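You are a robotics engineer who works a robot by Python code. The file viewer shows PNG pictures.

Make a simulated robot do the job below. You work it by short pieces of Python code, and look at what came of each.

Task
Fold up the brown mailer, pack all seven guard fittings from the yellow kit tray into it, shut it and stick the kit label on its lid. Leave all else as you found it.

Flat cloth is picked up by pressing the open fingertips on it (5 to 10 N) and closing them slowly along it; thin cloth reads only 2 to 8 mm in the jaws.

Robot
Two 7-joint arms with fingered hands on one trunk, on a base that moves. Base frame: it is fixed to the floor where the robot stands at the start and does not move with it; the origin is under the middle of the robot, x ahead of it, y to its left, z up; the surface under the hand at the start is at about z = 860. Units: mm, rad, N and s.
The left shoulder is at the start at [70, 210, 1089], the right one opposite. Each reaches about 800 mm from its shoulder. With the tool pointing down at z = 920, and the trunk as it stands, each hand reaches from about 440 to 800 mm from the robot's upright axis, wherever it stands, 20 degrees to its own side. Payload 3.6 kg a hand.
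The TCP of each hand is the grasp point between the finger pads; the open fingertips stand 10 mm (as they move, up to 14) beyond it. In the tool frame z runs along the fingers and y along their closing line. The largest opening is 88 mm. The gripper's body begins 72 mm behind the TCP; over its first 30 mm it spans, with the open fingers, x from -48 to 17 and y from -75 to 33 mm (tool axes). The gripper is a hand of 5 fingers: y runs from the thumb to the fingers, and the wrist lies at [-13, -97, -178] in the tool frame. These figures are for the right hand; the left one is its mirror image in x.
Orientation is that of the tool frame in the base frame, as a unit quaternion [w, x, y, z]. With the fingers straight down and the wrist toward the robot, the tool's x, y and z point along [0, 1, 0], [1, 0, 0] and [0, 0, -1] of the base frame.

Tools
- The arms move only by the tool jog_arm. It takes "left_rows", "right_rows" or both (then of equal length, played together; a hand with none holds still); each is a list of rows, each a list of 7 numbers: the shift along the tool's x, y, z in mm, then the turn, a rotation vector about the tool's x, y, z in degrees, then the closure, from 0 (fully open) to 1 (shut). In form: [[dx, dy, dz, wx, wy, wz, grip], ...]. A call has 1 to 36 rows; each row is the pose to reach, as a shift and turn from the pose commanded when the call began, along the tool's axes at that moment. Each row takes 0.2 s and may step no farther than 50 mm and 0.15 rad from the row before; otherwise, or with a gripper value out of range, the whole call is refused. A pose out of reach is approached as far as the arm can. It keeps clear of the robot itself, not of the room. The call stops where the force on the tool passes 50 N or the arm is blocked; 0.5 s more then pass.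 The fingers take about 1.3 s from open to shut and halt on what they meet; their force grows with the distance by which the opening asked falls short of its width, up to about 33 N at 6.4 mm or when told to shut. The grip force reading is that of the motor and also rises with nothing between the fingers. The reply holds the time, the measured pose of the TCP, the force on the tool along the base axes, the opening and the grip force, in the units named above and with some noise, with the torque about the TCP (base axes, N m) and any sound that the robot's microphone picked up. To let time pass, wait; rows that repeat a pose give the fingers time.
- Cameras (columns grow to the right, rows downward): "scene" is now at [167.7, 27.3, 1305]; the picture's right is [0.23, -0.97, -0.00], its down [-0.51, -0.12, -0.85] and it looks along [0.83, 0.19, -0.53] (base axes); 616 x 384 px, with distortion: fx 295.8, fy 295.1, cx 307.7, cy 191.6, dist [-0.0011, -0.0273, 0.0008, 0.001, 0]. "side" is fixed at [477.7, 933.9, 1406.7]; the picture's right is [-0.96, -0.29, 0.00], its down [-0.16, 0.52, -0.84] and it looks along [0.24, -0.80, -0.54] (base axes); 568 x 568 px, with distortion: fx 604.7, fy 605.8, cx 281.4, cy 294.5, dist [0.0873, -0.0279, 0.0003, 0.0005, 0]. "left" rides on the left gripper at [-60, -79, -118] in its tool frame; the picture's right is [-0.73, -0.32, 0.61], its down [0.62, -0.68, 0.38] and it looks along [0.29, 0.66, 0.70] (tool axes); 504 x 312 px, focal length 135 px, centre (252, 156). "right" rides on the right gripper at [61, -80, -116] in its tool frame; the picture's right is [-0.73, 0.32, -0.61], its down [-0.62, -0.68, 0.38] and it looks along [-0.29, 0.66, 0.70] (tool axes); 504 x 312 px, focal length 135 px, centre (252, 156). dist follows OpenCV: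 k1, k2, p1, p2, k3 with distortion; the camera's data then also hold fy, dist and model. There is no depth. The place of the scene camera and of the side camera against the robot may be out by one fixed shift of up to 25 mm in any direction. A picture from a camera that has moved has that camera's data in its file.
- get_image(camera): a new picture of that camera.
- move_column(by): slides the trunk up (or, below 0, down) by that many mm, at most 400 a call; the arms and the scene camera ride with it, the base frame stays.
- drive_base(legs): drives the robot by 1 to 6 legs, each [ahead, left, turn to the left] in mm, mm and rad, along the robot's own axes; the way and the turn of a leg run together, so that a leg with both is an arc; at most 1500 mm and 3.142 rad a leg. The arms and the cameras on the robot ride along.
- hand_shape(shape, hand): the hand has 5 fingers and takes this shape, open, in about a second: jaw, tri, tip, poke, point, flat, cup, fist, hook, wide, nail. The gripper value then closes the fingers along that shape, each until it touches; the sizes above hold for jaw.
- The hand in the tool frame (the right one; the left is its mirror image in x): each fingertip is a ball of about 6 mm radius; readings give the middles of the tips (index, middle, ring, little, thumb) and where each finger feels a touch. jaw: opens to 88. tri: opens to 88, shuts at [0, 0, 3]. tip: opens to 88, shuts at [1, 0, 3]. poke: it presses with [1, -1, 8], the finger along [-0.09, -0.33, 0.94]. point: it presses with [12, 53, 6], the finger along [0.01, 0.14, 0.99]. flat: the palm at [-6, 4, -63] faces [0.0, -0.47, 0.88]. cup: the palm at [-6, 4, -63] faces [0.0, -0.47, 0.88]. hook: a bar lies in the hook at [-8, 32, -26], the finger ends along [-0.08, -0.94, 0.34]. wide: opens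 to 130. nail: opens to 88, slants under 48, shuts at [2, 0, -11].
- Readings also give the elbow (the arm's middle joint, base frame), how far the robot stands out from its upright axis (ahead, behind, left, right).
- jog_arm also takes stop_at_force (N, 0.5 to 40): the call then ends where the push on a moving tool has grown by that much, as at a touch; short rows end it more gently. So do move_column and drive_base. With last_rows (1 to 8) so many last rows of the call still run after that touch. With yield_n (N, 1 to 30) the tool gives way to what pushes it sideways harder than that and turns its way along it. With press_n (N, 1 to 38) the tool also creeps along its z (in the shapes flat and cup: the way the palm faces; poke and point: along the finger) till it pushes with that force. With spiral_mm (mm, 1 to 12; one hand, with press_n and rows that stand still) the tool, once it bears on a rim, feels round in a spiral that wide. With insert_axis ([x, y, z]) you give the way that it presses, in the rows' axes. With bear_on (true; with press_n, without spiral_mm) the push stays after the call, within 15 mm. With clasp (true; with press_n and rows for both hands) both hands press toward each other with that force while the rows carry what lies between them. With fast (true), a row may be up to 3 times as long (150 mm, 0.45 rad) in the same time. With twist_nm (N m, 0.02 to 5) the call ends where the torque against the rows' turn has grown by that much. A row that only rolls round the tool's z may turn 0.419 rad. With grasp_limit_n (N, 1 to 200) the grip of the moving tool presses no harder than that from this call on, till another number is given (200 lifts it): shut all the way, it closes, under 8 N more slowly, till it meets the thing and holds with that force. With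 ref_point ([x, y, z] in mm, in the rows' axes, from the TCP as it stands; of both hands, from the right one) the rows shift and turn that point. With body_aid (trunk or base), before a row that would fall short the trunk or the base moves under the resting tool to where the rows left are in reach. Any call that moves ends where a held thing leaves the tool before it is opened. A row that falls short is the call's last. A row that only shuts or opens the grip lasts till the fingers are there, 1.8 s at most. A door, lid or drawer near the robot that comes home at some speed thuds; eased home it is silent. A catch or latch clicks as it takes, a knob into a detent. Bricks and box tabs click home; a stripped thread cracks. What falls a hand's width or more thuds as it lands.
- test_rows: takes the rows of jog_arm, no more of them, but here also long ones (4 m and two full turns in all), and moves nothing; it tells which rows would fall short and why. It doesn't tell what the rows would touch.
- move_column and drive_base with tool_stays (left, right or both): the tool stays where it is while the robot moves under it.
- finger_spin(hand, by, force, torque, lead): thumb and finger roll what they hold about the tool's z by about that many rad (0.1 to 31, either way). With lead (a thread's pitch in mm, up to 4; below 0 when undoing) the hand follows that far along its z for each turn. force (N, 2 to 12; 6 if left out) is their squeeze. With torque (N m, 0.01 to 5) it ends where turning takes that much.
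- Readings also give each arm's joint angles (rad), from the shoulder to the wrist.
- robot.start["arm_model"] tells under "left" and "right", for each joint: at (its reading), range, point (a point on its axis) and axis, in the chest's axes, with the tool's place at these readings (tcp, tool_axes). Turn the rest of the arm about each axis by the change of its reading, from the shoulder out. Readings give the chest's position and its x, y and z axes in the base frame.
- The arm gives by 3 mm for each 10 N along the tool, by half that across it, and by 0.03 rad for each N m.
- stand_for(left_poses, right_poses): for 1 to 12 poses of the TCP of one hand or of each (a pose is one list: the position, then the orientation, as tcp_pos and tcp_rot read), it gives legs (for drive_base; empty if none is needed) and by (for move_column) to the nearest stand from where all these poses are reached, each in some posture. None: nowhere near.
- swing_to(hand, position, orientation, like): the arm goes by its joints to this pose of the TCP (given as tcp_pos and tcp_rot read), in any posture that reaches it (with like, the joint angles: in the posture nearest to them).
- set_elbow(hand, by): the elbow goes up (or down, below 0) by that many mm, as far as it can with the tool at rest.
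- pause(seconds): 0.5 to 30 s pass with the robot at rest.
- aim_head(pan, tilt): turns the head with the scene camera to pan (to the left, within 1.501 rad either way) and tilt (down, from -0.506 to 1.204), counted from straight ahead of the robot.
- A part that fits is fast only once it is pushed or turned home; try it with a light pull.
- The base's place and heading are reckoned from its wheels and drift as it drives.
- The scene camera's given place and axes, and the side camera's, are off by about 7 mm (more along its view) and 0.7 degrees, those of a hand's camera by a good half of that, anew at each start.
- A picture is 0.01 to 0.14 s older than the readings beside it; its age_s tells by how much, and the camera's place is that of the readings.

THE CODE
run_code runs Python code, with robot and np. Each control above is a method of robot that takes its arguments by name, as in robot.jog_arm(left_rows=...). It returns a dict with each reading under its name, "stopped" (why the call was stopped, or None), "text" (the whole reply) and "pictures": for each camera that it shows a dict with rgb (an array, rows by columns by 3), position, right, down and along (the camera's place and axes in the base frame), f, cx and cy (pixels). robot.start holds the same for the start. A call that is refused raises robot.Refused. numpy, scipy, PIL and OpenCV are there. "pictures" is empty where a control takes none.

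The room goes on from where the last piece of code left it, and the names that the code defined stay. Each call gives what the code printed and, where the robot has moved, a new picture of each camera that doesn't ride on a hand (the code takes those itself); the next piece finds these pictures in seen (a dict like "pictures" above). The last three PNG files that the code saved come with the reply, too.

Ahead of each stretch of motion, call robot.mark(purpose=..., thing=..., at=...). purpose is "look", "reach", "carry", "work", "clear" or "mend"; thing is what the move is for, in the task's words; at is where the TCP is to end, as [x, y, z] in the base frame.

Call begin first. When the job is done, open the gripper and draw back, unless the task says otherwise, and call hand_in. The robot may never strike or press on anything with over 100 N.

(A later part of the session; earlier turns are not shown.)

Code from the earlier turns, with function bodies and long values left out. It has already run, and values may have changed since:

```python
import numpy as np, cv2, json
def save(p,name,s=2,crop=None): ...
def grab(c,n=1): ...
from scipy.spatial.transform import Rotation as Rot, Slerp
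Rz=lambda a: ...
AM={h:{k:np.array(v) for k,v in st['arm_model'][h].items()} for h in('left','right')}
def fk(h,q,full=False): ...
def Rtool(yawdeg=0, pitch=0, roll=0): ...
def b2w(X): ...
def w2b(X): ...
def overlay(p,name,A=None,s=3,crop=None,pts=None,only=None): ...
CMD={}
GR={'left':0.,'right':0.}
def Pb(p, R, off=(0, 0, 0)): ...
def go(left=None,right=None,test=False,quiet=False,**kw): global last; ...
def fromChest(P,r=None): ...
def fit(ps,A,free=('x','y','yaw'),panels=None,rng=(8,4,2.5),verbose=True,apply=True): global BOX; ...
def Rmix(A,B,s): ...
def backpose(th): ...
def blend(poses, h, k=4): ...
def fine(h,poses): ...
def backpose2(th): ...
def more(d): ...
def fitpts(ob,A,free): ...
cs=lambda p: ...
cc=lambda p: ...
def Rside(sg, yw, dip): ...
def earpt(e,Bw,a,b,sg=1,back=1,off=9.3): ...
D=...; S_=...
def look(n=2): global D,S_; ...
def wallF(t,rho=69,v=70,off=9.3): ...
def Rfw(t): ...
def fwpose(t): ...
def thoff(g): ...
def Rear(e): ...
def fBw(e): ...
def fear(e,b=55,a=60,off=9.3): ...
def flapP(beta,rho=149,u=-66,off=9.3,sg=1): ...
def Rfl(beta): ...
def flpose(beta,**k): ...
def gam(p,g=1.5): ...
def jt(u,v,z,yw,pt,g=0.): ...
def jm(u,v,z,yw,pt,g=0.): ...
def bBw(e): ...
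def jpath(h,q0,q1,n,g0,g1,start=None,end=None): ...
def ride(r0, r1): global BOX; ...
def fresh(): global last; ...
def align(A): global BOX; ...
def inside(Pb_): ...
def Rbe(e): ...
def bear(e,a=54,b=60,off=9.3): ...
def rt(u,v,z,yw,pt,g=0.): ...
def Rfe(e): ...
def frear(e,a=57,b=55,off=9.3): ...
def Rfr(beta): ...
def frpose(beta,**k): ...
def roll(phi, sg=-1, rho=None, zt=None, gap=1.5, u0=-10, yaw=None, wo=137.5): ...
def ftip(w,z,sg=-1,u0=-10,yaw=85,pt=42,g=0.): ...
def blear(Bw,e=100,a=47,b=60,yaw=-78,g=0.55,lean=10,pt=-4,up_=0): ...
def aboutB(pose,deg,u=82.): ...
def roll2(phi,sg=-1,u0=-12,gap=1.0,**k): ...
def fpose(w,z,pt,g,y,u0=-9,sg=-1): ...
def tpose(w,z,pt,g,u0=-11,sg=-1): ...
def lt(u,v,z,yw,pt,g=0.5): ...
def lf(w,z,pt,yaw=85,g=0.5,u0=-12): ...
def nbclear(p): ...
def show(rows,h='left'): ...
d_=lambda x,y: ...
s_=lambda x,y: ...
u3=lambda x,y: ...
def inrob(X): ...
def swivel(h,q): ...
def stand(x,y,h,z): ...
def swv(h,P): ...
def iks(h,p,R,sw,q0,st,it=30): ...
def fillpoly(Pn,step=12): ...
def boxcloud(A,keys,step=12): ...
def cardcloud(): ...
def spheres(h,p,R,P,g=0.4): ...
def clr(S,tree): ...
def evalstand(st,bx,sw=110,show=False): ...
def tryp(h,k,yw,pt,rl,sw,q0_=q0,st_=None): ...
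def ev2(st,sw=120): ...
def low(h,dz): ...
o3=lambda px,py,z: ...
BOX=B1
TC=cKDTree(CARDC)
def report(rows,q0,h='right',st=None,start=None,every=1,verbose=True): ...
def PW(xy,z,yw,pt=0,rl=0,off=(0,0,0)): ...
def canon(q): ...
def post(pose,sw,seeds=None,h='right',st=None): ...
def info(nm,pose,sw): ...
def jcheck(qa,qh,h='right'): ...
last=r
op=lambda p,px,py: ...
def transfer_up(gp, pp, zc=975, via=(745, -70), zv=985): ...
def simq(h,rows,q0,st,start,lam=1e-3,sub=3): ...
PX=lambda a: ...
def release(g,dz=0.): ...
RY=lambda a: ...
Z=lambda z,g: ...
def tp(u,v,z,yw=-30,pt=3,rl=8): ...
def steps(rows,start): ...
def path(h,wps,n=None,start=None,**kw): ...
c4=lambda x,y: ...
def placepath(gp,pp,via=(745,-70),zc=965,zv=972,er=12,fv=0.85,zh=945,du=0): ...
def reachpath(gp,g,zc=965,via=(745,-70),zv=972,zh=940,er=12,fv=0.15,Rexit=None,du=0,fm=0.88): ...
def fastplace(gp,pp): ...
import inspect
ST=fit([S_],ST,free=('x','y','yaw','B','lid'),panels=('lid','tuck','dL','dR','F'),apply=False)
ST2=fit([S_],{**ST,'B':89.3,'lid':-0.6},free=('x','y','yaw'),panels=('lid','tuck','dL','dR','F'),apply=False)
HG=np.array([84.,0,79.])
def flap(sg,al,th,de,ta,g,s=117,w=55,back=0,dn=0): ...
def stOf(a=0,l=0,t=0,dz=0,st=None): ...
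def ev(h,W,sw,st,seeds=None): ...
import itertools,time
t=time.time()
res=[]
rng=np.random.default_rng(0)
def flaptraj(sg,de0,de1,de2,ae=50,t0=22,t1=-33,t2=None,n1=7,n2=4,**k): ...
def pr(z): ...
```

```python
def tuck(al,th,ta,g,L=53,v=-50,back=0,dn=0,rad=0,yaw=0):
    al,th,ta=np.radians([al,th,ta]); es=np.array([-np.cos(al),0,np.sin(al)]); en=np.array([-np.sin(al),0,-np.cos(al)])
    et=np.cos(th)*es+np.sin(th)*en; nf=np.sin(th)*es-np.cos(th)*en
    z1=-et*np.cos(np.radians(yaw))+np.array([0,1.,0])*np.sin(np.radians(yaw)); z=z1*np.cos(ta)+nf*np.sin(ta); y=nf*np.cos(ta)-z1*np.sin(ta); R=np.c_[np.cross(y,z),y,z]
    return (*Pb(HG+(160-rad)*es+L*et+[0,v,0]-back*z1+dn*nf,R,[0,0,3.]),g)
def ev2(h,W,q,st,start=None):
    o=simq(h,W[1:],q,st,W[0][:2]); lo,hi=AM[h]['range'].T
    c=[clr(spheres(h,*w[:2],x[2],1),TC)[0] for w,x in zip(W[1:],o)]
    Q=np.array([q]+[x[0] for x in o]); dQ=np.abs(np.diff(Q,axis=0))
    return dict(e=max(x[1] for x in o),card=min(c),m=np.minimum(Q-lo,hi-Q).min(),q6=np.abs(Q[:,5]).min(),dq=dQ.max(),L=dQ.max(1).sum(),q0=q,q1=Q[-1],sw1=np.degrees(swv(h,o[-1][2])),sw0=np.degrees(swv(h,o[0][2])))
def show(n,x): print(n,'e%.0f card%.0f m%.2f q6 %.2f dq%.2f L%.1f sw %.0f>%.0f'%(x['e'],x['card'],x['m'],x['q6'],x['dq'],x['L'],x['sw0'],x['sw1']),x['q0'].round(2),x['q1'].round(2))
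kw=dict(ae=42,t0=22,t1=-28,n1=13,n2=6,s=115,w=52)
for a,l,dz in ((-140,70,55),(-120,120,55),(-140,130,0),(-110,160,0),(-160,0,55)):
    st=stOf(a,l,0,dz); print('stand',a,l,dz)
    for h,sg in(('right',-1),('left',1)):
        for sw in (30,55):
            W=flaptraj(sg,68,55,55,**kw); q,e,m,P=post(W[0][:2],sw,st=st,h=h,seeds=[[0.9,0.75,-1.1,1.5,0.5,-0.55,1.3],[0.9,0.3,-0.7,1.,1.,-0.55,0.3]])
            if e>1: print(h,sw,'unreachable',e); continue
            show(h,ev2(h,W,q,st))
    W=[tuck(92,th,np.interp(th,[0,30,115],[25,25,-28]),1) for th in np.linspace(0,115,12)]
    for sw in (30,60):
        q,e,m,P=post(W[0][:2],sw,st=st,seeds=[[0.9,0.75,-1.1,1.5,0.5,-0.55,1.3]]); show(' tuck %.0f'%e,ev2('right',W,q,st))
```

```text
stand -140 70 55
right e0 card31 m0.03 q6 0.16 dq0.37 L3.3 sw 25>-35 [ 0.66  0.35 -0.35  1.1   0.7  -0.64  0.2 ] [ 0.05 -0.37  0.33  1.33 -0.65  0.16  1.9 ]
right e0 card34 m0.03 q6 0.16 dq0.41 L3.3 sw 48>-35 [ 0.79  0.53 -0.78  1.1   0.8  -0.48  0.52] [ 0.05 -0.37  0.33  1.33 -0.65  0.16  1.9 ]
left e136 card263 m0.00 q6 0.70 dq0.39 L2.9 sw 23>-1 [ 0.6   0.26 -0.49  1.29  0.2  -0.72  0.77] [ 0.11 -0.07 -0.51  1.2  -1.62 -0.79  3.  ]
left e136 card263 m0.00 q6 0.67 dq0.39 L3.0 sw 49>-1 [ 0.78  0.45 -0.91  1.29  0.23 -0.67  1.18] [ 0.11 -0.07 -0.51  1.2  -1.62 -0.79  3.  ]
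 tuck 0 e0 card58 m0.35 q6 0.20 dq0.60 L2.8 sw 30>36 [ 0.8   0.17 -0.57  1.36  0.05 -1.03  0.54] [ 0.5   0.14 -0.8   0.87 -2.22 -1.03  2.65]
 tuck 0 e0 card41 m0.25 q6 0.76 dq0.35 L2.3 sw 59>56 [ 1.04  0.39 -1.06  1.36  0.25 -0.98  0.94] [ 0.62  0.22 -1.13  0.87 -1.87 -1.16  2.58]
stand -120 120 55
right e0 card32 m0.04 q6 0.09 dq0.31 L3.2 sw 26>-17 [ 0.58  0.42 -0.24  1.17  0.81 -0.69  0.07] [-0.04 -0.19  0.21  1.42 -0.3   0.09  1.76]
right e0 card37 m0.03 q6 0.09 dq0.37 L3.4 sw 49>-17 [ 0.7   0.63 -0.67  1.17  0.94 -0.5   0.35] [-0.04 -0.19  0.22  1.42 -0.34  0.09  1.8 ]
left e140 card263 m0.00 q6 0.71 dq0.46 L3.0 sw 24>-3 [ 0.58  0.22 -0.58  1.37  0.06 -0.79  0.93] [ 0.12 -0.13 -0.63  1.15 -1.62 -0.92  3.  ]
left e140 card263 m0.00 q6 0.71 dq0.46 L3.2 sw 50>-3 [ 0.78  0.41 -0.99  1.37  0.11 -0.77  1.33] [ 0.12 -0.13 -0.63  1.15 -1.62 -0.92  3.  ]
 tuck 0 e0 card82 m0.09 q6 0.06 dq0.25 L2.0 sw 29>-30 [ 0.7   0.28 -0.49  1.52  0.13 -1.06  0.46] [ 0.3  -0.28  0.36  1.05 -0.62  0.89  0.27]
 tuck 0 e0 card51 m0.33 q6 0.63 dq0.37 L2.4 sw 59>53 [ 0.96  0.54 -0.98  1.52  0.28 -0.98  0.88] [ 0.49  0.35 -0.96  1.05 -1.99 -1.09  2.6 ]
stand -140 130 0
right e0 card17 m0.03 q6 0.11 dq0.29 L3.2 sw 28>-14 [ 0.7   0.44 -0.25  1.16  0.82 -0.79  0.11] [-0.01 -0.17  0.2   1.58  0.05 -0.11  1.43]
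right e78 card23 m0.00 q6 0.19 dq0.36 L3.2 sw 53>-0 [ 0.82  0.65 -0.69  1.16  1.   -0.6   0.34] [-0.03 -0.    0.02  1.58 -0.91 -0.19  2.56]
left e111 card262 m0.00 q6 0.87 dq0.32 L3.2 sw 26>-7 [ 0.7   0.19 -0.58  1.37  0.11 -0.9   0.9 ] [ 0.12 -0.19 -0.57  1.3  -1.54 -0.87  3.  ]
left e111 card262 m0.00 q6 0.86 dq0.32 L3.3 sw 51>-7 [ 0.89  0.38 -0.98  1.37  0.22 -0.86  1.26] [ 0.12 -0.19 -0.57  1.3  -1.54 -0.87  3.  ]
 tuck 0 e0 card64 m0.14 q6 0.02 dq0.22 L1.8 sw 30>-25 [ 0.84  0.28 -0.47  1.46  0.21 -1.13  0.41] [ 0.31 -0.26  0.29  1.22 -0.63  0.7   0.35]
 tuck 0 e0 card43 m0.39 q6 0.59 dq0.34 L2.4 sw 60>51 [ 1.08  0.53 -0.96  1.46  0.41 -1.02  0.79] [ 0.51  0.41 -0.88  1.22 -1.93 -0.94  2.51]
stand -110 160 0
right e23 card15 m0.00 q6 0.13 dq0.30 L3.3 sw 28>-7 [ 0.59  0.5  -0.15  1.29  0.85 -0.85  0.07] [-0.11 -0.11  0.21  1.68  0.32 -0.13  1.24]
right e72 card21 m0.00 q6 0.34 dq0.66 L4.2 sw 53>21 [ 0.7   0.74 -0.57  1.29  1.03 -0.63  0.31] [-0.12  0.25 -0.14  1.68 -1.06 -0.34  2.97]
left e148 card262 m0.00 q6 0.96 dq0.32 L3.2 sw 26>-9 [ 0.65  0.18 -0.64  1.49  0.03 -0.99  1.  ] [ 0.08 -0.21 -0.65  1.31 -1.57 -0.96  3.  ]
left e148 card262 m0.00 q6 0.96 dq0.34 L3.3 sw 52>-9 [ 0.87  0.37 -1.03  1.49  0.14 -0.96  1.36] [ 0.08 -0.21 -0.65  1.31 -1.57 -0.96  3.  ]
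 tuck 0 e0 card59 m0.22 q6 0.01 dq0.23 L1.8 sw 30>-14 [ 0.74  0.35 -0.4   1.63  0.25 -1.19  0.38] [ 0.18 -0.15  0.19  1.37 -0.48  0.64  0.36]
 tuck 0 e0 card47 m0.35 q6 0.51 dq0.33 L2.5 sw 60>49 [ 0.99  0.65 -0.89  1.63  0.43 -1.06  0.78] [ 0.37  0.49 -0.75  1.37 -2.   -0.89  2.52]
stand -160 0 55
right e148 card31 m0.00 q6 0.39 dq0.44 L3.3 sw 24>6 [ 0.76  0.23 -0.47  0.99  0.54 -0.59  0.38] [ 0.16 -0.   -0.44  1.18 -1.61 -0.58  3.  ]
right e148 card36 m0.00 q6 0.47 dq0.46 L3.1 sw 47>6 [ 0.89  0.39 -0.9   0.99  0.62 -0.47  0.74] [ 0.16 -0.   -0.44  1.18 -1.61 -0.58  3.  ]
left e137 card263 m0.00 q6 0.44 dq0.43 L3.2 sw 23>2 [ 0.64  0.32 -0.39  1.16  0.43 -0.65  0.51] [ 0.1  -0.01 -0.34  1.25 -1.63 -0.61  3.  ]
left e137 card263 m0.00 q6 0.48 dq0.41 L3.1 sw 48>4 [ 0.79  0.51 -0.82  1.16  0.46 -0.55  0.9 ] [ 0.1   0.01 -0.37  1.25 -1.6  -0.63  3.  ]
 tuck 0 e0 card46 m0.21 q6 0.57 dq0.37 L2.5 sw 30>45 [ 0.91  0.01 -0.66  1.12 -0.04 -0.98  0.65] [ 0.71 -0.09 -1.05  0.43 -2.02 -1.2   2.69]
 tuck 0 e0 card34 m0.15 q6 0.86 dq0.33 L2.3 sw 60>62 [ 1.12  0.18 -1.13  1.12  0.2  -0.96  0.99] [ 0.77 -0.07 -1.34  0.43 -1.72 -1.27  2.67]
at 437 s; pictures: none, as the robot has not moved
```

```python
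SEED=[[0.9,0.5,-0.9,1.3,0.5,-0.55,0.8]]
def best(h,sg,st,de2=72,ae=43):
    out=[]
    for sw,de0,t1 in itertools.product((25,50),(72,),(-30,-40)):
        W=flaptraj(sg,de0,60,de2,ae=ae,t0=22,t1=t1,n1=8,n2=4,s=115,w=52); q,e,m,P=post(W[0][:2],sw,st=st,h=h,seeds=SEED)
        if e>1 or m<0: continue
        x=ev2(h,W,q,st); x['par']=(sw,de0,t1); x['sc']=min(x['m']/0.25,x['q6']/0.35,x['card']/30,1)-x['e']/10-0.05*x['L']; out.append(x)
    return max(out,key=lambda x:x['sc']) if out else None
t=time.time()
for a,l,dz in itertools.product((-60,-120,-170),(0,70),(-40,10,55)):
    st=stOf(a,l,0,dz); print('stand',a,l,dz)
    for h,sg in(('right',-1),('left',1)):
        x=best(h,sg,st)
        if x: show('  '+h+str(x['par'])+' sc%.2f'%x['sc'],x)
print(time.time()-t)
```

```text
stand -60 0 -40
  right(25, 72, -30) sc-34.31 e327 card-44 m0.00 q6 0.78 dq0.43 L2.8 sw 20>-20 [ 0.51  0.31 -0.32  1.76  0.33 -1.11  0.54] [-0.22 -0.21 -0.25  2.05 -0.58 -0.78  1.94]
  left(25, 72, -30) sc-28.01 e279 card250 m0.00 q6 0.77 dq0.46 L3.0 sw 19>-22 [ 0.41  0.37 -0.21  1.86  0.3  -1.15  0.57] [-0.28 -0.24 -0.17  2.11 -0.62 -0.77  1.97]
stand -60 0 10
  right(50, 72, -30) sc-16.53 e157 card-21 m0.00 q6 0.62 dq0.42 L3.0 sw 42>-22 [ 0.61  0.58 -0.71  1.68  0.35 -0.86  0.92] [-0.25 -0.22 -0.2   1.9  -0.63 -0.62  2.03]
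  left(25, 72, -30) sc-16.79 e167 card262 m0.00 q6 0.61 dq0.34 L2.9 sw 16>-24 [ 0.34  0.35 -0.22  1.78  0.27 -1.01  0.55] [-0.3  -0.24 -0.13  1.96 -0.68 -0.61  2.06]
stand -60 0 55
  right(25, 72, -40) sc-9.58 e95 card4 m0.00 q6 0.40 dq0.37 L2.8 sw 14>-18 [ 0.39  0.29 -0.34  1.59  0.29 -0.84  0.5 ] [-0.23 -0.18 -0.09  1.76 -0.15 -0.4   1.65]
  left(25, 72, -30) sc-9.14 e90 card277 m0.00 q6 0.45 dq0.36 L2.7 sw 13>-28 [ 0.29  0.34 -0.23  1.69  0.25 -0.87  0.54] [-0.29 -0.28 -0.06  1.8  -0.77 -0.45  2.15]
stand -60 70 -40
  right(50, 72, -40) sc-26.61 e252 card-38 m0.00 q6 0.91 dq0.99 L3.7 sw 45>63 [ 0.59  0.7  -0.52  1.73  0.58 -0.91  0.72] [ 0.2   0.86 -0.86  2.11 -0.36 -0.93  2.97]
  left(25, 72, -30) sc-30.23 e301 card285 m0.00 q6 0.89 dq0.39 L2.7 sw 19>-22 [ 0.47  0.29 -0.38  1.86  0.14 -1.19  0.72] [-0.23 -0.21 -0.41  2.01 -0.9  -0.89  2.25]
stand -60 70 10
  right(25, 72, -30) sc-17.54 e173 card-4 m0.00 q6 0.57 dq0.36 L2.9 sw 17>-19 [ 0.4   0.37 -0.17  1.66  0.48 -0.95  0.33] [-0.25 -0.23  0.03  1.97 -0.23 -0.57  1.63]
  left(25, 72, -30) sc-19.91 e198 card285 m0.00 q6 0.77 dq0.33 L2.6 sw 16>-22 [ 0.39  0.29 -0.39  1.78  0.1  -1.05  0.74] [-0.24 -0.2  -0.37  1.86 -0.98 -0.77  2.41]
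stand -60 70 55
  right(25, 72, -30) sc-6.97 e68 card17 m0.00 q6 0.42 dq0.39 L2.8 sw 14>-20 [ 0.35  0.35 -0.18  1.56  0.49 -0.83  0.28] [-0.25 -0.23  0.05  1.81 -0.24 -0.42  1.65]
  left(25, 72, -40) sc-11.75 e116 card319 m0.00 q6 0.41 dq0.35 L2.9 sw 14>-28 [ 0.34  0.28 -0.41  1.69  0.06 -0.91  0.75] [-0.28 -0.25 -0.18  1.75 -0.69 -0.41  2.14]
stand -120 0 -40
  right(50, 72, -30) sc-18.22 e174 card-20 m0.00 q6 0.77 dq0.78 L3.1 sw 45>-18 [ 0.84  0.51 -0.75  1.46  0.49 -0.87  0.81] [-0.03 -0.25 -0.17  1.87 -0.53 -0.77  1.9 ]
  left(25, 72, -30) sc-18.97 e188 card261 m0.00 q6 0.78 dq0.33 L2.9 sw 20>-20 [ 0.59  0.34 -0.27  1.58  0.33 -1.05  0.53] [-0.08 -0.26 -0.11  1.93 -0.59 -0.78  1.94]
stand -120 0 10
  right(50, 72, -30) sc-9.64 e95 card3 m0.00 q6 0.61 dq0.52 L2.9 sw 43>-19 [ 0.78  0.48 -0.77  1.37  0.44 -0.75  0.82] [-0.05 -0.24 -0.14  1.72 -0.59 -0.61  1.99]
  left(25, 72, -30) sc-10.86 e107 card276 m0.00 q6 0.62 dq0.36 L2.7 sw 17>-21 [ 0.52  0.32 -0.27  1.5   0.31 -0.91  0.51] [-0.1  -0.26 -0.07  1.78 -0.65 -0.62  2.03]
stand -120 0 55
  right(25, 72, -40) sc-4.72 e46 card19 m0.00 q6 0.40 dq0.41 L2.6 sw 14>-17 [ 0.59  0.24 -0.38  1.27  0.36 -0.73  0.43] [-0.04 -0.2  -0.03  1.57 -0.11 -0.4   1.59]
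  left(25, 72, -40) sc-6.06 e59 card294 m0.00 q6 0.40 dq0.39 L2.9 sw 14>-20 [ 0.49  0.3  -0.28  1.41  0.29 -0.78  0.5 ] [-0.09 -0.24  0.06  1.64 -0.16 -0.4   1.61]
stand -120 70 -40
  right(50, 72, -40) sc-11.81 e111 card-15 m0.00 q6 0.82 dq0.93 L3.5 sw 46>66 [ 0.79  0.61 -0.64  1.43  0.66 -0.82  0.62] [ 0.42  0.81 -0.96  1.92 -0.26 -0.87  2.97]
  left(25, 72, -30) sc-21.82 e217 card285 m0.00 q6 0.90 dq0.36 L2.7 sw 20>-15 [ 0.63  0.24 -0.4   1.58  0.18 -1.08  0.68] [-0.03 -0.22 -0.35  1.83 -0.83 -0.9   2.25]
stand -120 70 10
  right(25, 72, -30) sc-10.08 e100 card9 m0.00 q6 0.58 dq0.39 L2.8 sw 18>-20 [ 0.6   0.34 -0.24  1.35  0.53 -0.86  0.26] [-0.05 -0.26  0.09  1.78 -0.23 -0.58  1.59]
  left(25, 72, -30) sc-13.63 e135 card285 m0.00 q6 0.77 dq0.34 L2.7 sw 17>-16 [ 0.57  0.24 -0.41  1.5   0.14 -0.94  0.69] [-0.05 -0.21 -0.32  1.69 -0.92 -0.77  2.4 ]
stand -120 70 55
  right(25, 72, -30) sc-0.19 e1 card30 m0.01 q6 0.43 dq0.43 L2.7 sw 15>-21 [ 0.57  0.32 -0.25  1.25  0.55 -0.73  0.2 ] [-0.05 -0.25  0.12  1.63 -0.23 -0.43  1.6 ]
  left(25, 72, -40) sc-6.41 e63 card319 m0.00 q6 0.41 dq0.36 L2.7 sw 15>-24 [ 0.52  0.23 -0.43  1.4   0.11 -0.81  0.7 ] [-0.08 -0.27 -0.12  1.57 -0.64 -0.41  2.09]
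stand -170 0 -40
  right(50, 72, -40) sc-7.68 e69 card-20 m0.00 q6 0.75 dq0.49 L3.1 sw 46>61 [ 0.98  0.4  -0.8   1.15  0.59 -0.75  0.69] [ 0.63  0.58 -1.1   1.7  -0.24 -0.93  2.97]
  left(25, 72, -30) sc-10.24 e101 card277 m0.00 q6 0.76 dq0.40 L2.8 sw 20>-19 [ 0.75  0.29 -0.31  1.3   0.36 -0.94  0.48] [ 0.09 -0.28 -0.05  1.75 -0.58 -0.76  1.93]
stand -170 0 10
  right(25, 72, -30) sc-0.76 e6 card18 m0.00 q6 0.58 dq0.42 L2.7 sw 18>-19 [ 0.8   0.2  -0.4   1.05  0.43 -0.74  0.36] [ 0.12 -0.27 -0.07  1.54 -0.58 -0.58  1.97]
  left(25, 72, -40) sc-5.22 e51 card295 m0.00 q6 0.53 dq0.39 L2.8 sw 18>-21 [ 0.7   0.28 -0.32  1.22  0.35 -0.81  0.46] [ 0.07 -0.27  0.09  1.63 -0.17 -0.53  1.57]
stand -170 0 55
  right(25, 72, -30) sc0.18 e0 card40 m0.08 q6 0.45 dq0.49 L2.7 sw 15>-18 [ 0.78  0.17 -0.41  0.92  0.46 -0.6   0.31] [ 0.13 -0.24 -0.06  1.37 -0.71 -0.45  2.15]
  left(25, 72, -40) sc-0.01 e0 card316 m0.03 q6 0.39 dq0.44 L2.6 sw 14>-18 [ 0.67  0.26 -0.33  1.11  0.35 -0.67  0.43] [ 0.08 -0.22  0.08  1.46 -0.2  -0.39  1.66]
stand -170 70 -40
  right(50, 72, -40) sc-1.56 e11 card-8 m0.00 q6 0.72 dq0.45 L3.1 sw 47>66 [ 0.95  0.51 -0.72  1.12  0.76 -0.72  0.48] [ 0.56  0.73 -1.    1.73 -0.18 -0.79  2.94]
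  left(25, 72, -30) sc-13.40 e133 card285 m0.00 q6 0.87 dq0.34 L2.7 sw 20>-13 [ 0.78  0.2  -0.42  1.3   0.21 -0.96  0.64] [ 0.13 -0.24 -0.28  1.66 -0.8  -0.87  2.25]
stand -170 70 10
  right(25, 72, -30) sc-0.05 e0 card27 m0.02 q6 0.55 dq0.43 L2.7 sw 19>-22 [ 0.79  0.29 -0.31  1.02  0.61 -0.74  0.16] [ 0.12 -0.28  0.16  1.6  -0.23 -0.55  1.54]
  left(25, 72, -40) sc-7.27 e71 card319 m0.00 q6 0.55 dq0.36 L2.8 sw 18>-18 [ 0.72  0.18 -0.43  1.21  0.19 -0.83  0.64] [ 0.08 -0.26 -0.13  1.55 -0.54 -0.55  2.02]
stand -170 70 55
  right(25, 72, -30) sc0.14 e0 card48 m0.07 q6 0.42 dq0.52 L2.8 sw 17>-15 [ 0.78  0.26 -0.32  0.89  0.67 -0.61  0.06] [ 0.12 -0.19  0.08  1.44 -0.33 -0.42  1.76]
  left(25, 72, -40) sc0.00 e0 card319 m0.03 q6 0.40 dq0.40 L2.4 sw 15>-21 [ 0.7   0.17 -0.44  1.1   0.16 -0.69  0.65] [ 0.09 -0.27 -0.07  1.39 -0.65 -0.4   2.11]
13.527362823486328
at 437 s; pictures: none, as the robot has not moved
```

```python
Rv=lambda a:Rot.from_euler('y',-a,degrees=True).as_matrix()   # about v: +a takes 'down' toward +u (pitch>0)
def lidax(al):
    al=np.radians(al); return np.array([-np.cos(al),0,np.sin(al)]),np.array([-np.sin(al),0,-np.cos(al)])
def hR(sg,yaw,pt,rl): # sg=-1 right; yaw>0: fingers turn outward (with the flap); rl>0: wrist leans outward
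    return Rz(np.radians(sg*yaw))@Rv(pt)@Rtool(0,0,-sg*rl)
def fy(g): return 50-44*min(g,1.)
def tk(al,th,pt,g,sg=-1,rl=30,L=52,v=None,rad=0,back=0,fing=False,yaw=0):
    es,en=lidax(al); t=np.radians(th); et=np.cos(t)*es+np.sin(t)*en; nf=np.sin(t)*es-np.cos(t)*en; R=hR(sg,yaw,pt,rl); v=sg*40 if v is None else v
    P=HG+(160-rad)*es+L*et+[0,v,0]
    if fing: return (*Pb(P+7.5*nf,R,[0,max(fy(g),7.5),3.+back]),g)
    return (*Pb(P,R,[0,0,3.+back]),g)
def fl(sg,al,th,yaw,g,pt=0,rl=25,s=121,w=40,back=0,fing=False,sq=0):
    es,en=lidax(al); t=np.radians(th); e_=np.array([0,sg,0.]); ew=np.cos(t)*e_+np.sin(t)*en; nf=np.sin(t)*e_-np.cos(t)*en; R=hR(sg,yaw,pt,rl)
    P=HG+s*es+(117-sq)*e_+w*ew
    if fing: return (*Pb(P+7.5*nf,R,[-sg*5.,max(fy(g),7.5),3.+back]),g)
    return (*Pb(P,R,[0,0,3.+back]),g)
def tkW(sg,rl,v,pe=46):
    return [tk(92,th,np.interp(th,[0,25,75],[22,pe-6,pe]),1,sg,rl,v=v) for th in np.linspace(0,75,7)]+[tk(92,th,pe,g,sg,rl,v=v,fing=True) for th,g in((85,.85),(95,.7),(103,.55),(110,.5))]
def flW(sg,rl=25,pt=0,ym=40):
    W=[fl(sg,92,th,np.interp(th,[0,15,55],[0,22,ym]),1,pt,rl) for th in (0,8,15,25,35,45,55)]
    W+=[fl(sg,92,th,yw,g,pt,rl,w=36,fing=True) for th,yw,g in((65,ym-6,.85),(76,ym-15,.7),(87,15,.55),(97,5,.5))]
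    return W+[fl(sg,al,97,0,.5,pt,rl,w=36,fing=True) for al in (80,68,56,46,36)]
for h,sg in(('right',-1),('left',1)):
    for rl,v,sw in itertools.product((15,35),(30,75),(60,95)):
        W=tkW(sg,rl,sg*v); q,e,m,P=post(W[0][:2],sw,h=h); show(f'{h} tuck rl{rl} v{v} e{e:.0f}',ev2(h,W,q,last))
    for rl,sw in itertools.product((20,30),(50,70,95)):
        W=flW(sg,rl); q,e,m,P=post(W[0][:2],sw,h=h); show(f'{h} flap rl{rl} e{e:.0f}',ev2(h,W,q,last))
```

```text
right tuck rl15 v30 e0 e0 card-34 m0.13 q6 1.06 dq0.26 L1.0 sw 60>52 [ 0.98  0.48 -1.09  1.97  0.28 -1.28  1.24] [ 0.51  0.56 -1.21  2.11 -0.69 -1.06  1.52]
right tuck rl15 v30 e0 e0 card51 m0.03 q6 1.11 dq0.27 L1.0 sw 95>85 [ 1.55  0.56 -1.74  1.97  0.41 -1.11  1.77] [ 1.09  0.59 -1.85  2.11 -0.57 -1.37  1.96]
right tuck rl15 v75 e0 e0 card-40 m0.19 q6 0.94 dq0.27 L1.0 sw 60>53 [ 0.92  0.6  -1.    2.02  0.33 -1.22  1.17] [ 0.39  0.68 -1.06  2.16 -0.67 -0.94  1.51]
right tuck rl15 v75 e0 e0 card39 m0.14 q6 1.03 dq0.29 L1.0 sw 94>87 [ 1.54  0.7  -1.74  2.02  0.41 -1.03  1.72] [ 1.07  0.75 -1.82  2.16 -0.63 -1.27  1.98]
right tuck rl35 v30 e0 e0 card-48 m0.41 q6 0.44 dq0.26 L1.0 sw 58>42 [ 0.87  0.61 -1.    1.96  0.41 -0.86  1.31] [ 0.21  0.55 -0.81  2.04 -0.59 -0.44  1.51]
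right tuck rl35 v30 e0 e0 card32 m0.41 q6 0.69 dq0.30 L1.1 sw 91>83 [ 1.48  0.71 -1.75  1.96  0.22 -0.69  2.02] [ 0.93  0.76 -1.67  2.04 -0.85 -0.88  2.27]
right tuck rl35 v75 e0 e0 card-43 m0.39 q6 0.31 dq0.25 L0.9 sw 58>42 [ 0.8   0.71 -0.9   1.98  0.52 -0.8   1.19] [ 0.09  0.59 -0.62  2.07 -0.37 -0.31  1.3 ]
right tuck rl35 v75 e0 e0 card28 m0.39 q6 0.60 dq0.32 L1.2 sw 91>84 [ 1.47  0.84 -1.74  1.98  0.25 -0.6   1.95] [ 0.84  0.89 -1.56  2.07 -0.93 -0.76  2.33]
right flap rl20 e0 e0 card20 m0.03 q6 0.81 dq0.28 L2.5 sw 49>101 [ 0.68  0.62 -0.67  1.78  0.75 -1.21  0.77] [ 1.3   0.94 -1.99  2.22  0.25 -0.87  1.9 ]
right flap rl20 e0 e0 card58 m0.03 q6 0.81 dq0.30 L2.3 sw 69>101 [ 0.94  0.79 -1.07  1.78  0.87 -1.01  0.98] [ 1.3   0.94 -1.99  2.22  0.25 -0.87  1.9 ]
right flap rl20 e0 e0 card58 m0.03 q6 0.73 dq0.32 L2.0 sw 93>101 [ 1.42  0.85 -1.71  1.78  0.95 -0.73  1.26] [ 1.3   0.94 -1.99  2.22  0.25 -0.87  1.9 ]
right flap rl30 e0 e0 card-17 m0.03 q6 0.69 dq0.43 L2.6 sw 49>90 [ 0.62  0.65 -0.61  1.75  0.9  -1.07  0.74] [ 0.89  1.05 -1.56  2.18  0.29 -0.69  1.72]
right flap rl30 e0 e0 card42 m0.03 q6 0.69 dq0.37 L2.3 sw 68>90 [ 0.87  0.83 -1.01  1.75  1.   -0.85  0.94] [ 0.89  1.05 -1.56  2.18  0.29 -0.69  1.72]
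right flap rl30 e0 e0 card45 m0.07 q6 0.55 dq0.41 L2.2 sw 91>95 [ 1.36  0.9  -1.68  1.75  1.07 -0.55  1.2 ] [ 1.04  1.04 -1.74  2.18  0.23 -0.67  1.84]
left tuck rl15 v30 e0 e0 card241 m0.07 q6 1.12 dq0.26 L1.0 sw 61>52 [ 0.92  0.59 -1.01  2.06  0.25 -1.34  1.27] [ 0.43  0.65 -1.14  2.17 -0.73 -1.12  1.54]
left tuck rl15 v30 e0 e0 card241 m0.03 q6 1.17 dq0.27 L1.1 sw 95>76 [ 1.55  0.7  -1.74  2.06  0.39 -1.17  1.8 ] [ 0.88  0.71 -1.64  2.17 -0.65 -1.36  1.84]
left tuck rl15 v75 e0 e0 card282 m0.14 q6 1.00 dq0.27 L1.0 sw 61>55 [ 0.83  0.71 -0.9   2.11  0.31 -1.27  1.2 ] [ 0.29  0.76 -0.98  2.23 -0.72 -1.    1.54]
left tuck rl15 v75 e0 e0 card282 m0.05 q6 1.09 dq0.29 L1.0 sw 94>90 [ 1.54  0.84 -1.74  2.11  0.38 -1.09  1.75] [ 1.06  0.85 -1.84  2.23 -0.65 -1.35  2.01]
left tuck rl35 v30 e0 e0 card282 m0.33 q6 0.49 dq0.27 L1.0 sw 58>44 [ 0.77  0.72 -0.9   2.05  0.37 -0.91  1.35] [ 0.11  0.62 -0.72  2.12 -0.68 -0.49  1.6 ]
left tuck rl35 v30 e0 e0 card282 m0.33 q6 0.75 dq0.30 L1.1 sw 92>87 [ 1.47  0.85 -1.75  2.05  0.19 -0.75  2.04] [ 0.93  0.86 -1.71  2.12 -0.87 -0.99  2.3 ]
left tuck rl35 v75 e0 e0 card324 m0.31 q6 0.33 dq0.26 L1.0 sw 59>43 [ 0.66  0.81 -0.76  2.08  0.48 -0.84  1.23] [-0.06  0.62 -0.48  2.14 -0.45 -0.33  1.36]
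left tuck rl35 v75 e0 e0 card324 m0.31 q6 0.65 dq0.33 L1.2 sw 92>91 [ 1.46  0.99 -1.73  2.08  0.22 -0.65  1.98] [ 0.86  1.01 -1.63  2.14 -0.96 -0.88  2.38]
left flap rl20 e0 e0 card336 m0.03 q6 0.83 dq0.35 L2.7 sw 49>104 [ 0.54  0.71 -0.51  1.88  0.73 -1.24  0.8 ] [ 1.32  1.05 -2.06  2.29  0.17 -0.91  2.  ]
left flap rl20 e0 e0 card336 m0.03 q6 0.83 dq0.33 L2.5 sw 69>104 [ 0.8   0.92 -0.92  1.88  0.83 -1.04  1.03] [ 1.32  1.05 -2.06  2.29  0.17 -0.91  2.  ]
left flap rl20 e0 e0 card336 m0.03 q6 0.76 dq0.31 L2.0 sw 93>104 [ 1.38  1.01 -1.68  1.88  0.89 -0.76  1.33] [ 1.32  1.05 -2.06  2.29  0.17 -0.91  2.  ]
left flap rl30 e0 e0 card358 m0.03 q6 0.70 dq0.53 L2.9 sw 49>97 [ 0.46  0.73 -0.44  1.85  0.87 -1.1   0.78] [ 0.96  1.17 -1.69  2.25  0.13 -0.7   1.93]
left flap rl30 e0 e0 card358 m0.03 q6 0.70 dq0.53 L2.6 sw 68>97 [ 0.7   0.95 -0.84  1.85  0.96 -0.87  0.98] [ 0.96  1.17 -1.69  2.25  0.13 -0.7   1.93]
left flap rl30 e0 e0 card358 m0.03 q6 0.57 dq0.40 L2.2 sw 92>98 [ 1.31  1.07 -1.64  1.85  0.99 -0.57  1.28] [ 0.97  1.17 -1.71  2.25  0.13 -0.7   1.94]
at 437 s; pictures: none, as the robot has not moved
```

```python
for h,sg,sw in(('right',-1,80),('left',1,70)):
    W=flW(sg,28,0,30); q,e,m,P=post(W[0][:2],sw,h=h)
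    o=simq(h,W[1:],q,last,W[0][:2])
    for w,x in zip(W[1:],o): print(h,w2b(w[0]).round(),x[0].round(2),'sw%.0f'%np.degrees(swv(h,x[2])),'wrist',w2b(x[2][5]).round(),'elb',w2b(x[2][3]).round())
print(CMD['right'][0],w2b(CMD['right'][0]),GR)
```

```text
right [  82. -158.  203.] [ 1.02  0.87 -1.24  1.86  0.74 -0.9   1.42] sw78 wrist [ -32. -231.  354.] elb [-239. -438.  366.]
right [  77. -157.  203.] [ 0.98  0.84 -1.23  1.93  0.57 -1.07  1.66] sw76 wrist [ -48. -208.  354.] elb [-237. -432.  357.]
right [  71. -155.  203.] [ 0.98  0.84 -1.23  1.97  0.53 -1.11  1.72] sw76 wrist [ -56. -202.  354.] elb [-237. -432.  356.]
right [  65. -151.  203.] [ 0.98  0.84 -1.24  2.    0.5  -1.16  1.78] sw76 wrist [ -64. -194.  354.] elb [-237. -430.  355.]
right [  59. -147.  204.] [ 0.98  0.82 -1.25  2.02  0.47 -1.21  1.84] sw75 wrist [ -71. -185.  355.] elb [-234. -427.  353.]
right [  55. -141.  204.] [ 0.98  0.81 -1.27  2.04  0.44 -1.27  1.89] sw75 wrist [ -76. -175.  355.] elb [-231. -423.  351.]
right [  45. -139.  201.] [ 0.99  0.85 -1.29  2.06  0.48 -1.17  1.82] sw77 wrist [ -82. -186.  352.] elb [-239. -433.  357.]
right [  35. -134.  201.] [ 1.01  0.9  -1.32  2.07  0.56 -1.03  1.68] sw79 wrist [ -83. -200.  352.] elb [-246. -443.  366.]
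right [  26. -125.  201.] [ 1.01  0.89 -1.33  2.1   0.54 -1.06  1.71] sw79 wrist [ -92. -192.  353.] elb [-244. -441.  365.]
right [  23. -123.  202.] [ 1.05  0.93 -1.36  2.07  0.68 -0.9   1.51] sw82 wrist [ -82. -209.  353.] elb [-248. -449.  376.]
right [  -1. -126.  192.] [ 1.03  0.99 -1.39  2.11  0.69 -0.82  1.44] sw84 wrist [ -98. -221.  343.] elb [-263. -460.  379.]
right [ -23. -126.  178.] [ 0.98  1.02 -1.4   2.17  0.6  -0.82  1.5 ] sw85 wrist [-120. -221.  329.] elb [-275. -465.  374.]
right [ -42. -126.  159.] [ 0.91  1.04 -1.42  2.2   0.5  -0.81  1.55] sw85 wrist [-139. -221.  310.] elb [-286. -468.  366.]
right [ -54. -126.  141.] [ 0.85  1.04 -1.43  2.21  0.41 -0.79  1.59] sw85 wrist [-151. -221.  292.] elb [-293. -468.  358.]
right [ -63. -126.  121.] [ 0.79  1.04 -1.44  2.19  0.33 -0.76  1.62] sw86 wrist [-160. -221.  272.] elb [-299. -466.  349.]
left [ 82. 158. 203.] [ 0.67  0.93 -0.84  1.96  0.68 -1.03  1.32] sw68 wrist [-32. 231. 354.] elb [-240.  435.  328.]
left [ 77. 157. 203.] [ 0.65  0.89 -0.83  2.03  0.51 -1.18  1.55] sw66 wrist [-48. 208. 354.] elb [-239.  427.  318.]
left [ 71. 155. 203.] [ 0.64  0.89 -0.85  2.06  0.47 -1.22  1.61] sw66 wrist [-56. 202. 354.] elb [-240.  426.  316.]
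left [ 65. 151. 203.] [ 0.64  0.88 -0.86  2.09  0.44 -1.27  1.67] sw66 wrist [-64. 194. 354.] elb [-239.  425.  315.]
left [ 59. 147. 204.] [ 0.65  0.87 -0.88  2.11  0.4  -1.32  1.72] sw65 wrist [-71. 185. 355.] elb [-237.  421.  312.]
left [ 55. 141. 204.] [ 0.65  0.85 -0.9   2.13  0.37 -1.37  1.77] sw65 wrist [-76. 175. 355.] elb [-234.  417.  309.]
left [ 45. 139. 201.] [ 0.65  0.91 -0.91  2.15  0.42 -1.27  1.71] sw67 wrist [-82. 186. 352.] elb [-242.  429.  318.]
left [ 35. 134. 201.] [ 0.66  0.97 -0.93  2.16  0.52 -1.14  1.58] sw71 wrist [-83. 200. 352.] elb [-248.  441.  330.]
left [ 26. 125. 201.] [ 0.66  0.96 -0.95  2.19  0.49 -1.16  1.61] sw70 wrist [-92. 192. 353.] elb [-247.  439.  328.]
left [ 23. 123. 202.] [ 0.7   1.01 -0.97  2.16  0.64 -1.01  1.43] sw74 wrist [-81. 209. 353.] elb [-249.  449.  342.]
left [ -1. 126. 192.] [ 0.66  1.08 -1.    2.2   0.66 -0.92  1.37] sw77 wrist [-98. 221. 343.] elb [-264.  461.  351.]
left [-23. 126. 178.] [ 0.6   1.11 -1.01  2.26  0.57 -0.9   1.43] sw79 wrist [-120.  221.  329.] elb [-277.  467.  349.]
left [-42. 126. 159.] [ 0.52  1.12 -1.03  2.28  0.47 -0.87  1.49] sw80 wrist [-139.  221.  310.] elb [-288.  470.  345.]
left [-54. 126. 141.] [ 0.46  1.12 -1.04  2.28  0.38 -0.84  1.53] sw81 wrist [-151.  221.  292.] elb [-296.  470.  340.]
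left [-63. 126. 121.] [ 0.41  1.11 -1.06  2.26  0.3  -0.81  1.56] sw81 wrist [-160.  221.  272.] elb [-303.  469.  333.]
[662.16 278.57 875.  ] [24. 74. 12.] {'left': 0.5, 'right': 0.5}
at 437 s; pictures: none, as the robot has not moved
```

```python
p0,R0=CMD['right']; Rb=Rz(BOX['yaw'])
rows=[(p0+[0,0,4]+Rb@[-1,0,0],R0,.5)]
rows+=path('right',[(p0+[0,0,18]+Rb@[-4,0,0],R0,.5),(b2w([10,70,62]),R0,.5),(b2w([2,58,125]),R0@RY(4),.5)],v=36,start=rows[0])
q=report(rows,last['right_joint angles'],verbose=False)
robot.mark(purpose="clear", thing="guard fitting", at=[float(x) for x in rows[-1][0]])
r=go(right=rows)
print(r.get('heard'),r.get('right_touch'))
if not r['stopped']:
    r=robot.hand_shape(shape='jaw',hand='right'); last=r; GR['right']=0; print(r['stopped'],r['right_fingertips'])
pr_=grab('right',2); save(pr_,'a.png',3)
look(2); save(S_,'b.png',4,(200,120,420,280))
```

```text
=> emax 0.0 card 78 lid 9 wall 24 disp 222 dqmax 0.12 margin 0.05 d 437-519 sw_end 89 [ 1.28  0.15 -1.83  1.71  0.55 -1.36  1.89]
t=439.4 stopped=None
 right joints allow a turn about the tool's z of: [1.396, -1.396]
 right: tcpB=[  4.3   56.98 123.7 ] cmdB=[  2.  58. 125.] F_B=[-0.18  0.1  -0.4 ] w=44.2 g=0.0
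   idx=[ 33.5   61.52 121.06] mid=[ 31.66  47.81 119.58] thumb=[-24.24  60.45 120.31] q=[1.272, 0.155, -1.82, 1.703, 0.534, -1.36, 1.878] elb=[684.6, -75.1, 1236.6]
None None
None [[4.9, 50.0, 1.5], [-9.1, 50.0, 3.2], [-23.3, 42.1, 0.5], [-36.6, 41.4, -11.9], [0.7, -49.9, 1.2]]
at 440 s; pictures: scene, side, a.png, b.png
```

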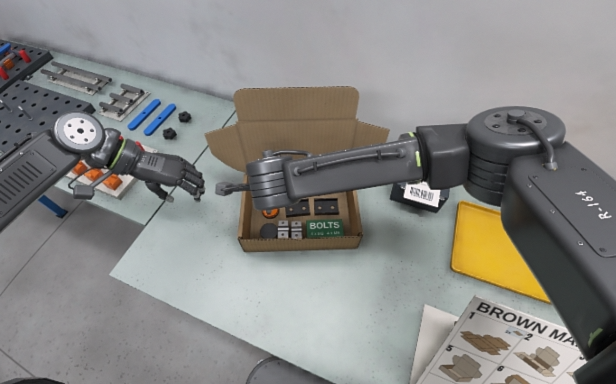

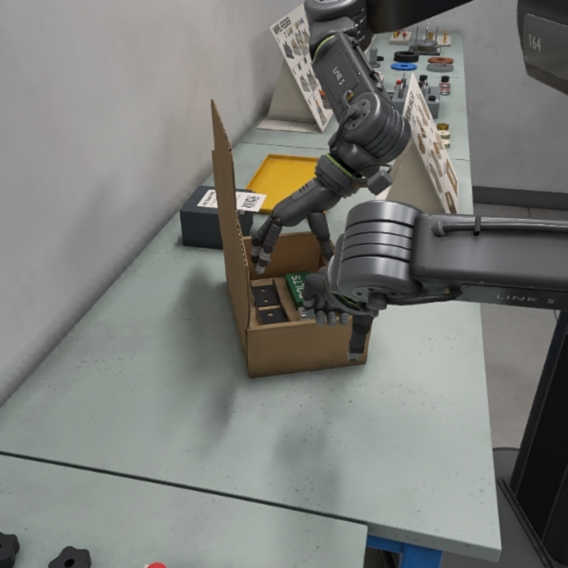

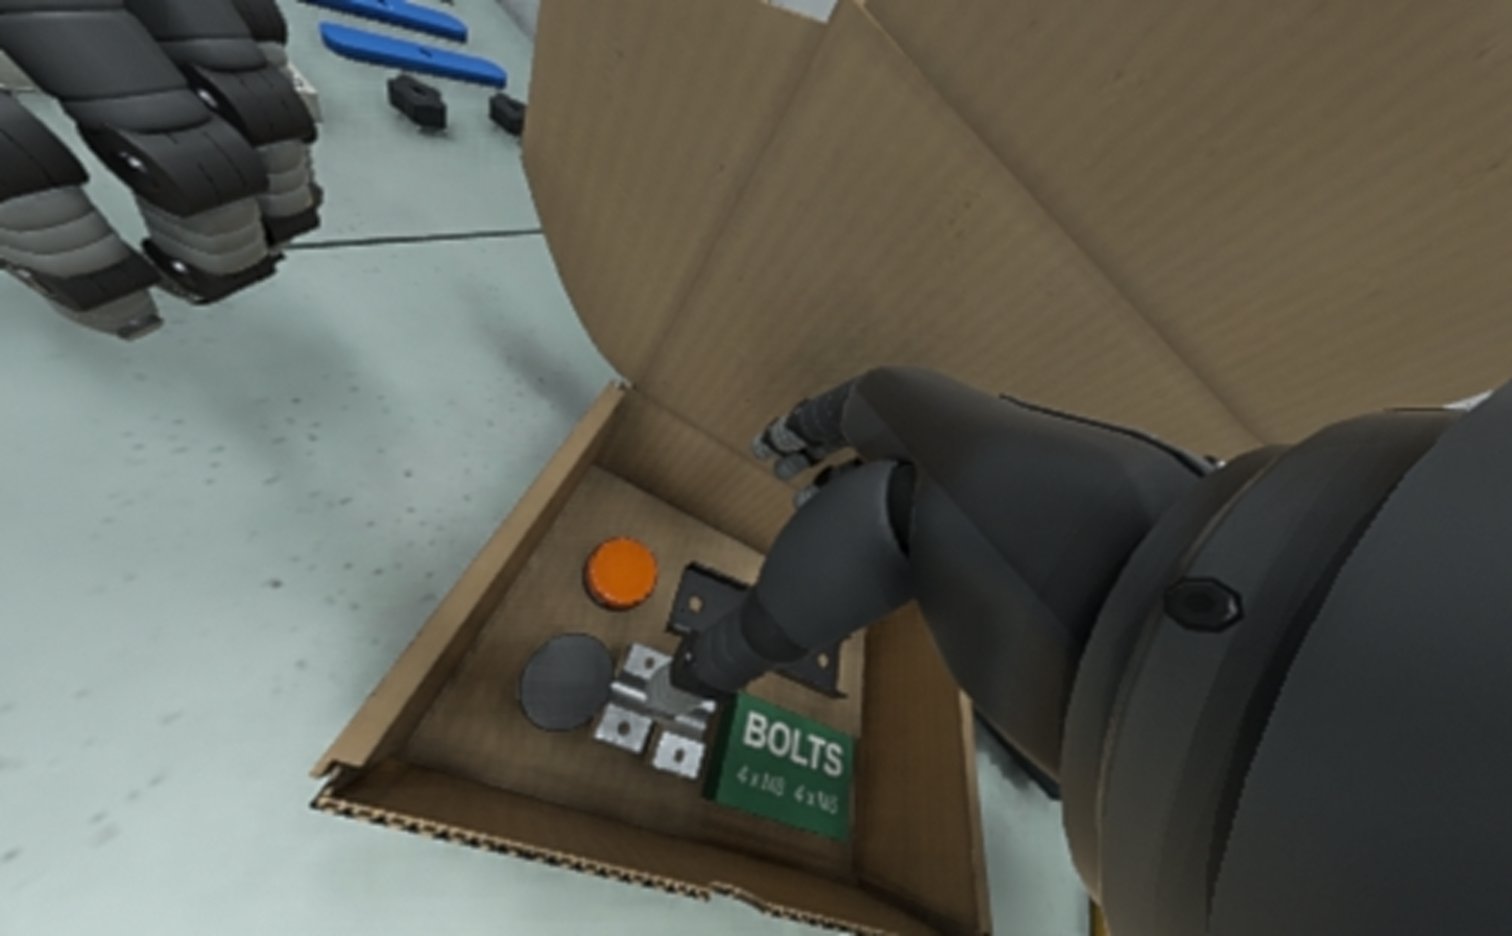

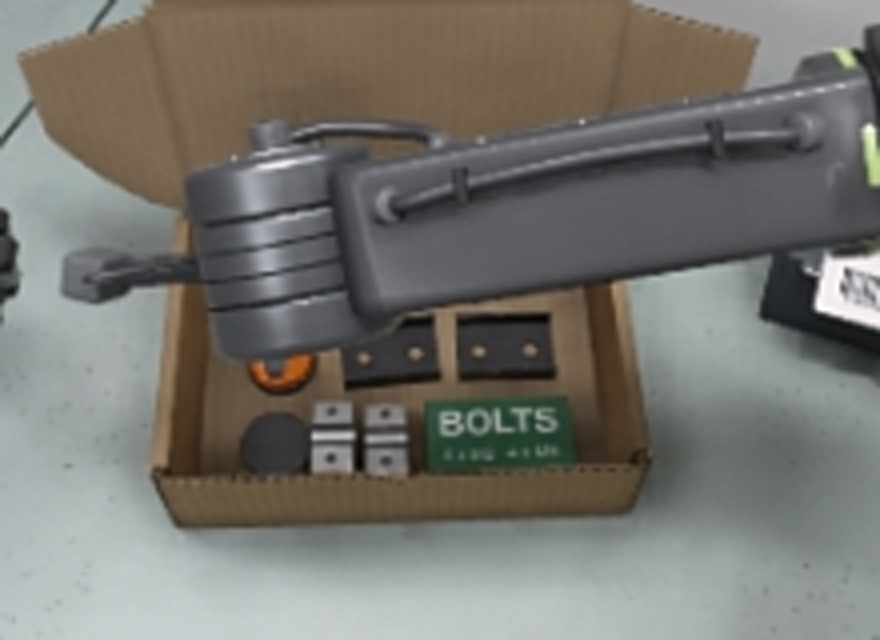

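```python
LIDC=boxcloud({**ST,'B':88.2,'lid':0},('lid','tuck','dL','dR'))
TK=dict(rl=28,v=-25)
gp=tk(92,0,22,.55,**TK); pre=tk(92,0,22,.5,back=48,**TK)
R0=CMD['right'][1]; Rm=lambda s:R0@Rot.from_rotvec(Rot.from_matrix(R0.T@gp[1]).as_rotvec()*s).as_matrix()
W=[(b2w([-2,25,215]),Rm(.45),.2),(b2w([14,-18,312]),Rm(.9),.45),(b2w([48,-42,342]),gp[1],.5),(tk(92,0,22,.5,back=30,**TK)),gp]
rows=path('right',W,v=40,w=0.12)
q=report(rows,last['right_joint angles'])
# fingertip clearance to the tuck's top edge
for p,R,g in rows[-9:]: print(w2b(p+R@[5,fy(g),3]).round(),w2b(p+R@[-36,fy(g),-12]).round(),w2b(p+R@[0,-fy(g),3]).round())
def tkrows(pe=46):
    W=[tk(91,th,np.interp(th,[0,25,75],[22,pe-4,pe]),1,rad=np.interp(th,[0,15,40,75],[0,2.5,2.5,1]),**TK) for th in (3,9,17,26,36,46,56,66,75)]
    return W+[tk(91,th,pe,g,fing=True,**TK) for th,g in((83,.86),(91,.72),(99,.58),(106,.5),(111,.5),(113,.5))]
Wt=tkrows(); q2=report(Wt,q,start=gp[:2],every=2); print(steps(Wt,gp[:2]))
```

```text
0 [ 651.  250. 1000.] [ 1.3   0.18 -1.83  1.76  0.53 -1.36  1.91] e0 sw90 card131(4) lid25(23) wall67(24) disp231 dq0.06 d426
1 [ 654.  241. 1025.] [ 1.35  0.25 -1.83  1.87  0.5  -1.35  1.94] e0 sw91 card144(4) lid31(23) wall87(24) disp234 dq0.11 d402
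2 [ 659.  230. 1058.] [ 1.41  0.34 -1.83  2.    0.45 -1.33  1.98] e0 sw93 card158(3) lid37(23) wall117(24) disp241 dq0.13 d373
3 [ 665.  219. 1091.] [ 1.46  0.42 -1.82  2.1   0.42 -1.3   2.  ] e0 sw94 card168(9) lid41(23) wall147(24) disp252 dq0.10 d348
4 [ 675.  207. 1125.] [ 1.52  0.52 -1.8   2.19  0.4  -1.25  2.  ] e0 sw95 card177(10) lid45(23) wall180(24) disp267 dq0.09 d327
5 [ 687.  197. 1157.] [ 1.57  0.61 -1.79  2.24  0.38 -1.18  2.  ] e0 sw96 card186(10) lid43(23) wall213(24) disp284 dq0.10 d313
6 [ 705.  191. 1184.] [ 1.61  0.69 -1.77  2.25  0.38 -1.08  1.98] e0 sw96 card194(3) lid41(23) wall242(24) disp293 dq0.10 d312
7 [ 736.  188. 1205.] [ 1.65  0.75 -1.76  2.19  0.42 -0.95  1.93] e0 sw97 card200(3) lid40(23) wall259(24) disp298 dq0.13 d327
8 [ 764.  200. 1188.] [ 1.62  0.72 -1.78  2.06  0.38 -0.86  1.91] e0 sw97 card194(3) lid18(23) wall241(24) disp282 dq0.12 d357
9 [ 768.  215. 1167.] [ 1.57  0.67 -1.78  2.    0.33 -0.84  1.94] e0 sw97 card187(3) lid6(23) wall226(24) disp272 dq0.07 d373
10 [ 769.  222. 1156.] [ 1.54  0.64 -1.79  1.97  0.3  -0.84  1.95] e0 sw97 card183(3) lid-0(21) wall218(24) disp268 dq0.03 d380
=> emax 0.0 card 131 lid -0 wall 67 disp 231 dqmax 0.13 margin 0.06 d 312-426 sw_end 97 [ 1.54  0.64 -1.79  1.97  0.3  -0.84  1.95]
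[ 41.  36. 199.] [ 38.  -7. 204.] [-44.  36. 186.]
[ 38.  24. 234.] [ 36. -19. 236.] [-40.  22. 217.]
[ 36.  10. 270.] [ 35. -33. 270.] [-34.   7. 250.]
[ 38.  -4. 303.] [ 39. -47. 301.] [-23.  -8. 282.]
[ 48. -17. 331.] [ 50. -61. 327.] [ -7. -22. 308.]
[ 72. -35. 352.] [ 74. -78. 346.] [ 20. -39. 329.]
[102. -37. 335.] [104. -81. 329.] [ 51. -42. 312.]
[111. -27. 314.] [114. -70. 308.] [ 63. -31. 292.]
[114. -21. 303.] [117. -64. 297.] [ 67. -25. 281.]
0 [ 763.  219. 1156.] [ 1.51  0.66 -1.78  2.    0.21 -0.87  1.98] e0 sw96 card179(3) lid-7(23) wall224(24) disp265 dq0.08 d371
2 [ 751.  213. 1152.] [ 1.39  0.68 -1.77  2.07 -0.15 -0.96  2.07] e0 sw93 card147(10) lid1(21) wall216(22) disp251 dq0.20 d354
4 [ 738.  205. 1144.] [ 1.28  0.69 -1.78  2.11 -0.4  -1.03  2.1 ] e0 sw91 card115(10) lid15(21) wall197(16) disp238 dq0.04 d345
6 [ 726.  199. 1132.] [ 1.22  0.7  -1.78  2.13 -0.49 -1.06  2.11] e0 sw89 card96(10) lid27(21) wall182(15) disp229 dq0.05 d341
8 [ 720.  196. 1117.] [ 1.16  0.7  -1.78  2.12 -0.58 -1.07  2.12] e0 sw88 card77(10) lid35(21) wall165(15) disp218 dq0.05 d344
10 [ 707.  189. 1098.] [ 1.09  0.7  -1.78  2.12 -0.66 -1.09  2.13] e0 sw86 card56(10) lid49(21) wall146(16) disp207 dq0.04 d344
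12 [ 701.  185. 1077.] [ 1.02  0.69 -1.78  2.09 -0.73 -1.09  2.15] e0 sw85 card38(10) lid50(23) wall125(16) disp193 dq0.03 d351
14 [ 702.  186. 1071.] [ 0.99  0.69 -1.76  2.07 -0.75 -1.07  2.15] e0 sw84 card33(10) lid48(23) wall118(16) disp188 dq0.01 d356
=> emax 0.0 card 33 lid -7 wall 118 disp 188 dqmax 0.20 margin 0.32 d 341-371 sw_end 84 [ 0.99  0.69 -1.76  2.07 -0.75 -1.07  2.15]
(np.float64(12.97783085354845), 0.11309733552923248)
at 440 s; pictures: none, as the robot has not moved
```

```python
robot.mark(purpose="reach", thing="tuck flap of the mailer's lid", at=[float(x) for x in gp[0]])
r=go(right=rows+[(gp[0],gp[1],1.)],grasp_limit_n=15)
print(r.get('right_touch'),r['right_fingertips'],r['right_torque'])
look(1); save(D,'a.png',3,(150,20,420,330))
```

```text
t=444.9 stopped=None
 right_touch: [[6.9, 6.0, -13.8], [-8.6, -2.0, 0.6], [-22.2, -4.8, -0.8], [-35.3, -3.3, -10.7], [0.0, -3.6, 2.7]]
 right joints allow a turn about the tool's z of: [2.618, -6.109]
 right: tcpB=[ 91.37 -27.35 290.  ] cmdB=[ 90.41 -26.41 293.33] F_B=[-0.69 -0.42  0.2 ] w=0.0 g=15.2
   idx=[ 95.56 -21.09 290.29] mid=[ 96.66 -34.69 285.9 ] thumb=[ 84.16 -26.57 285.13] q=[1.578, 0.641, -1.833, 1.97, 0.288, -0.824, 1.997] elb=[717.8, -217.1, 1330.5]
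[[6.9, 6.0, -13.8], [-8.6, -2.0, 0.6], [-22.2, -4.8, -0.8], [-35.3, -3.3, -10.7], [0.0, -3.6, 2.7]] [[4.9, 4.0, 4.1], [-9.2, 3.4, 1.6], [-23.3, 0.2, 1.3], [-36.2, 1.1, -10.2], [-0.2, -8.5, 2.0]] [-0.05, 0.12, 0.02]
at 445 s; pictures: scene, side, a.png
```

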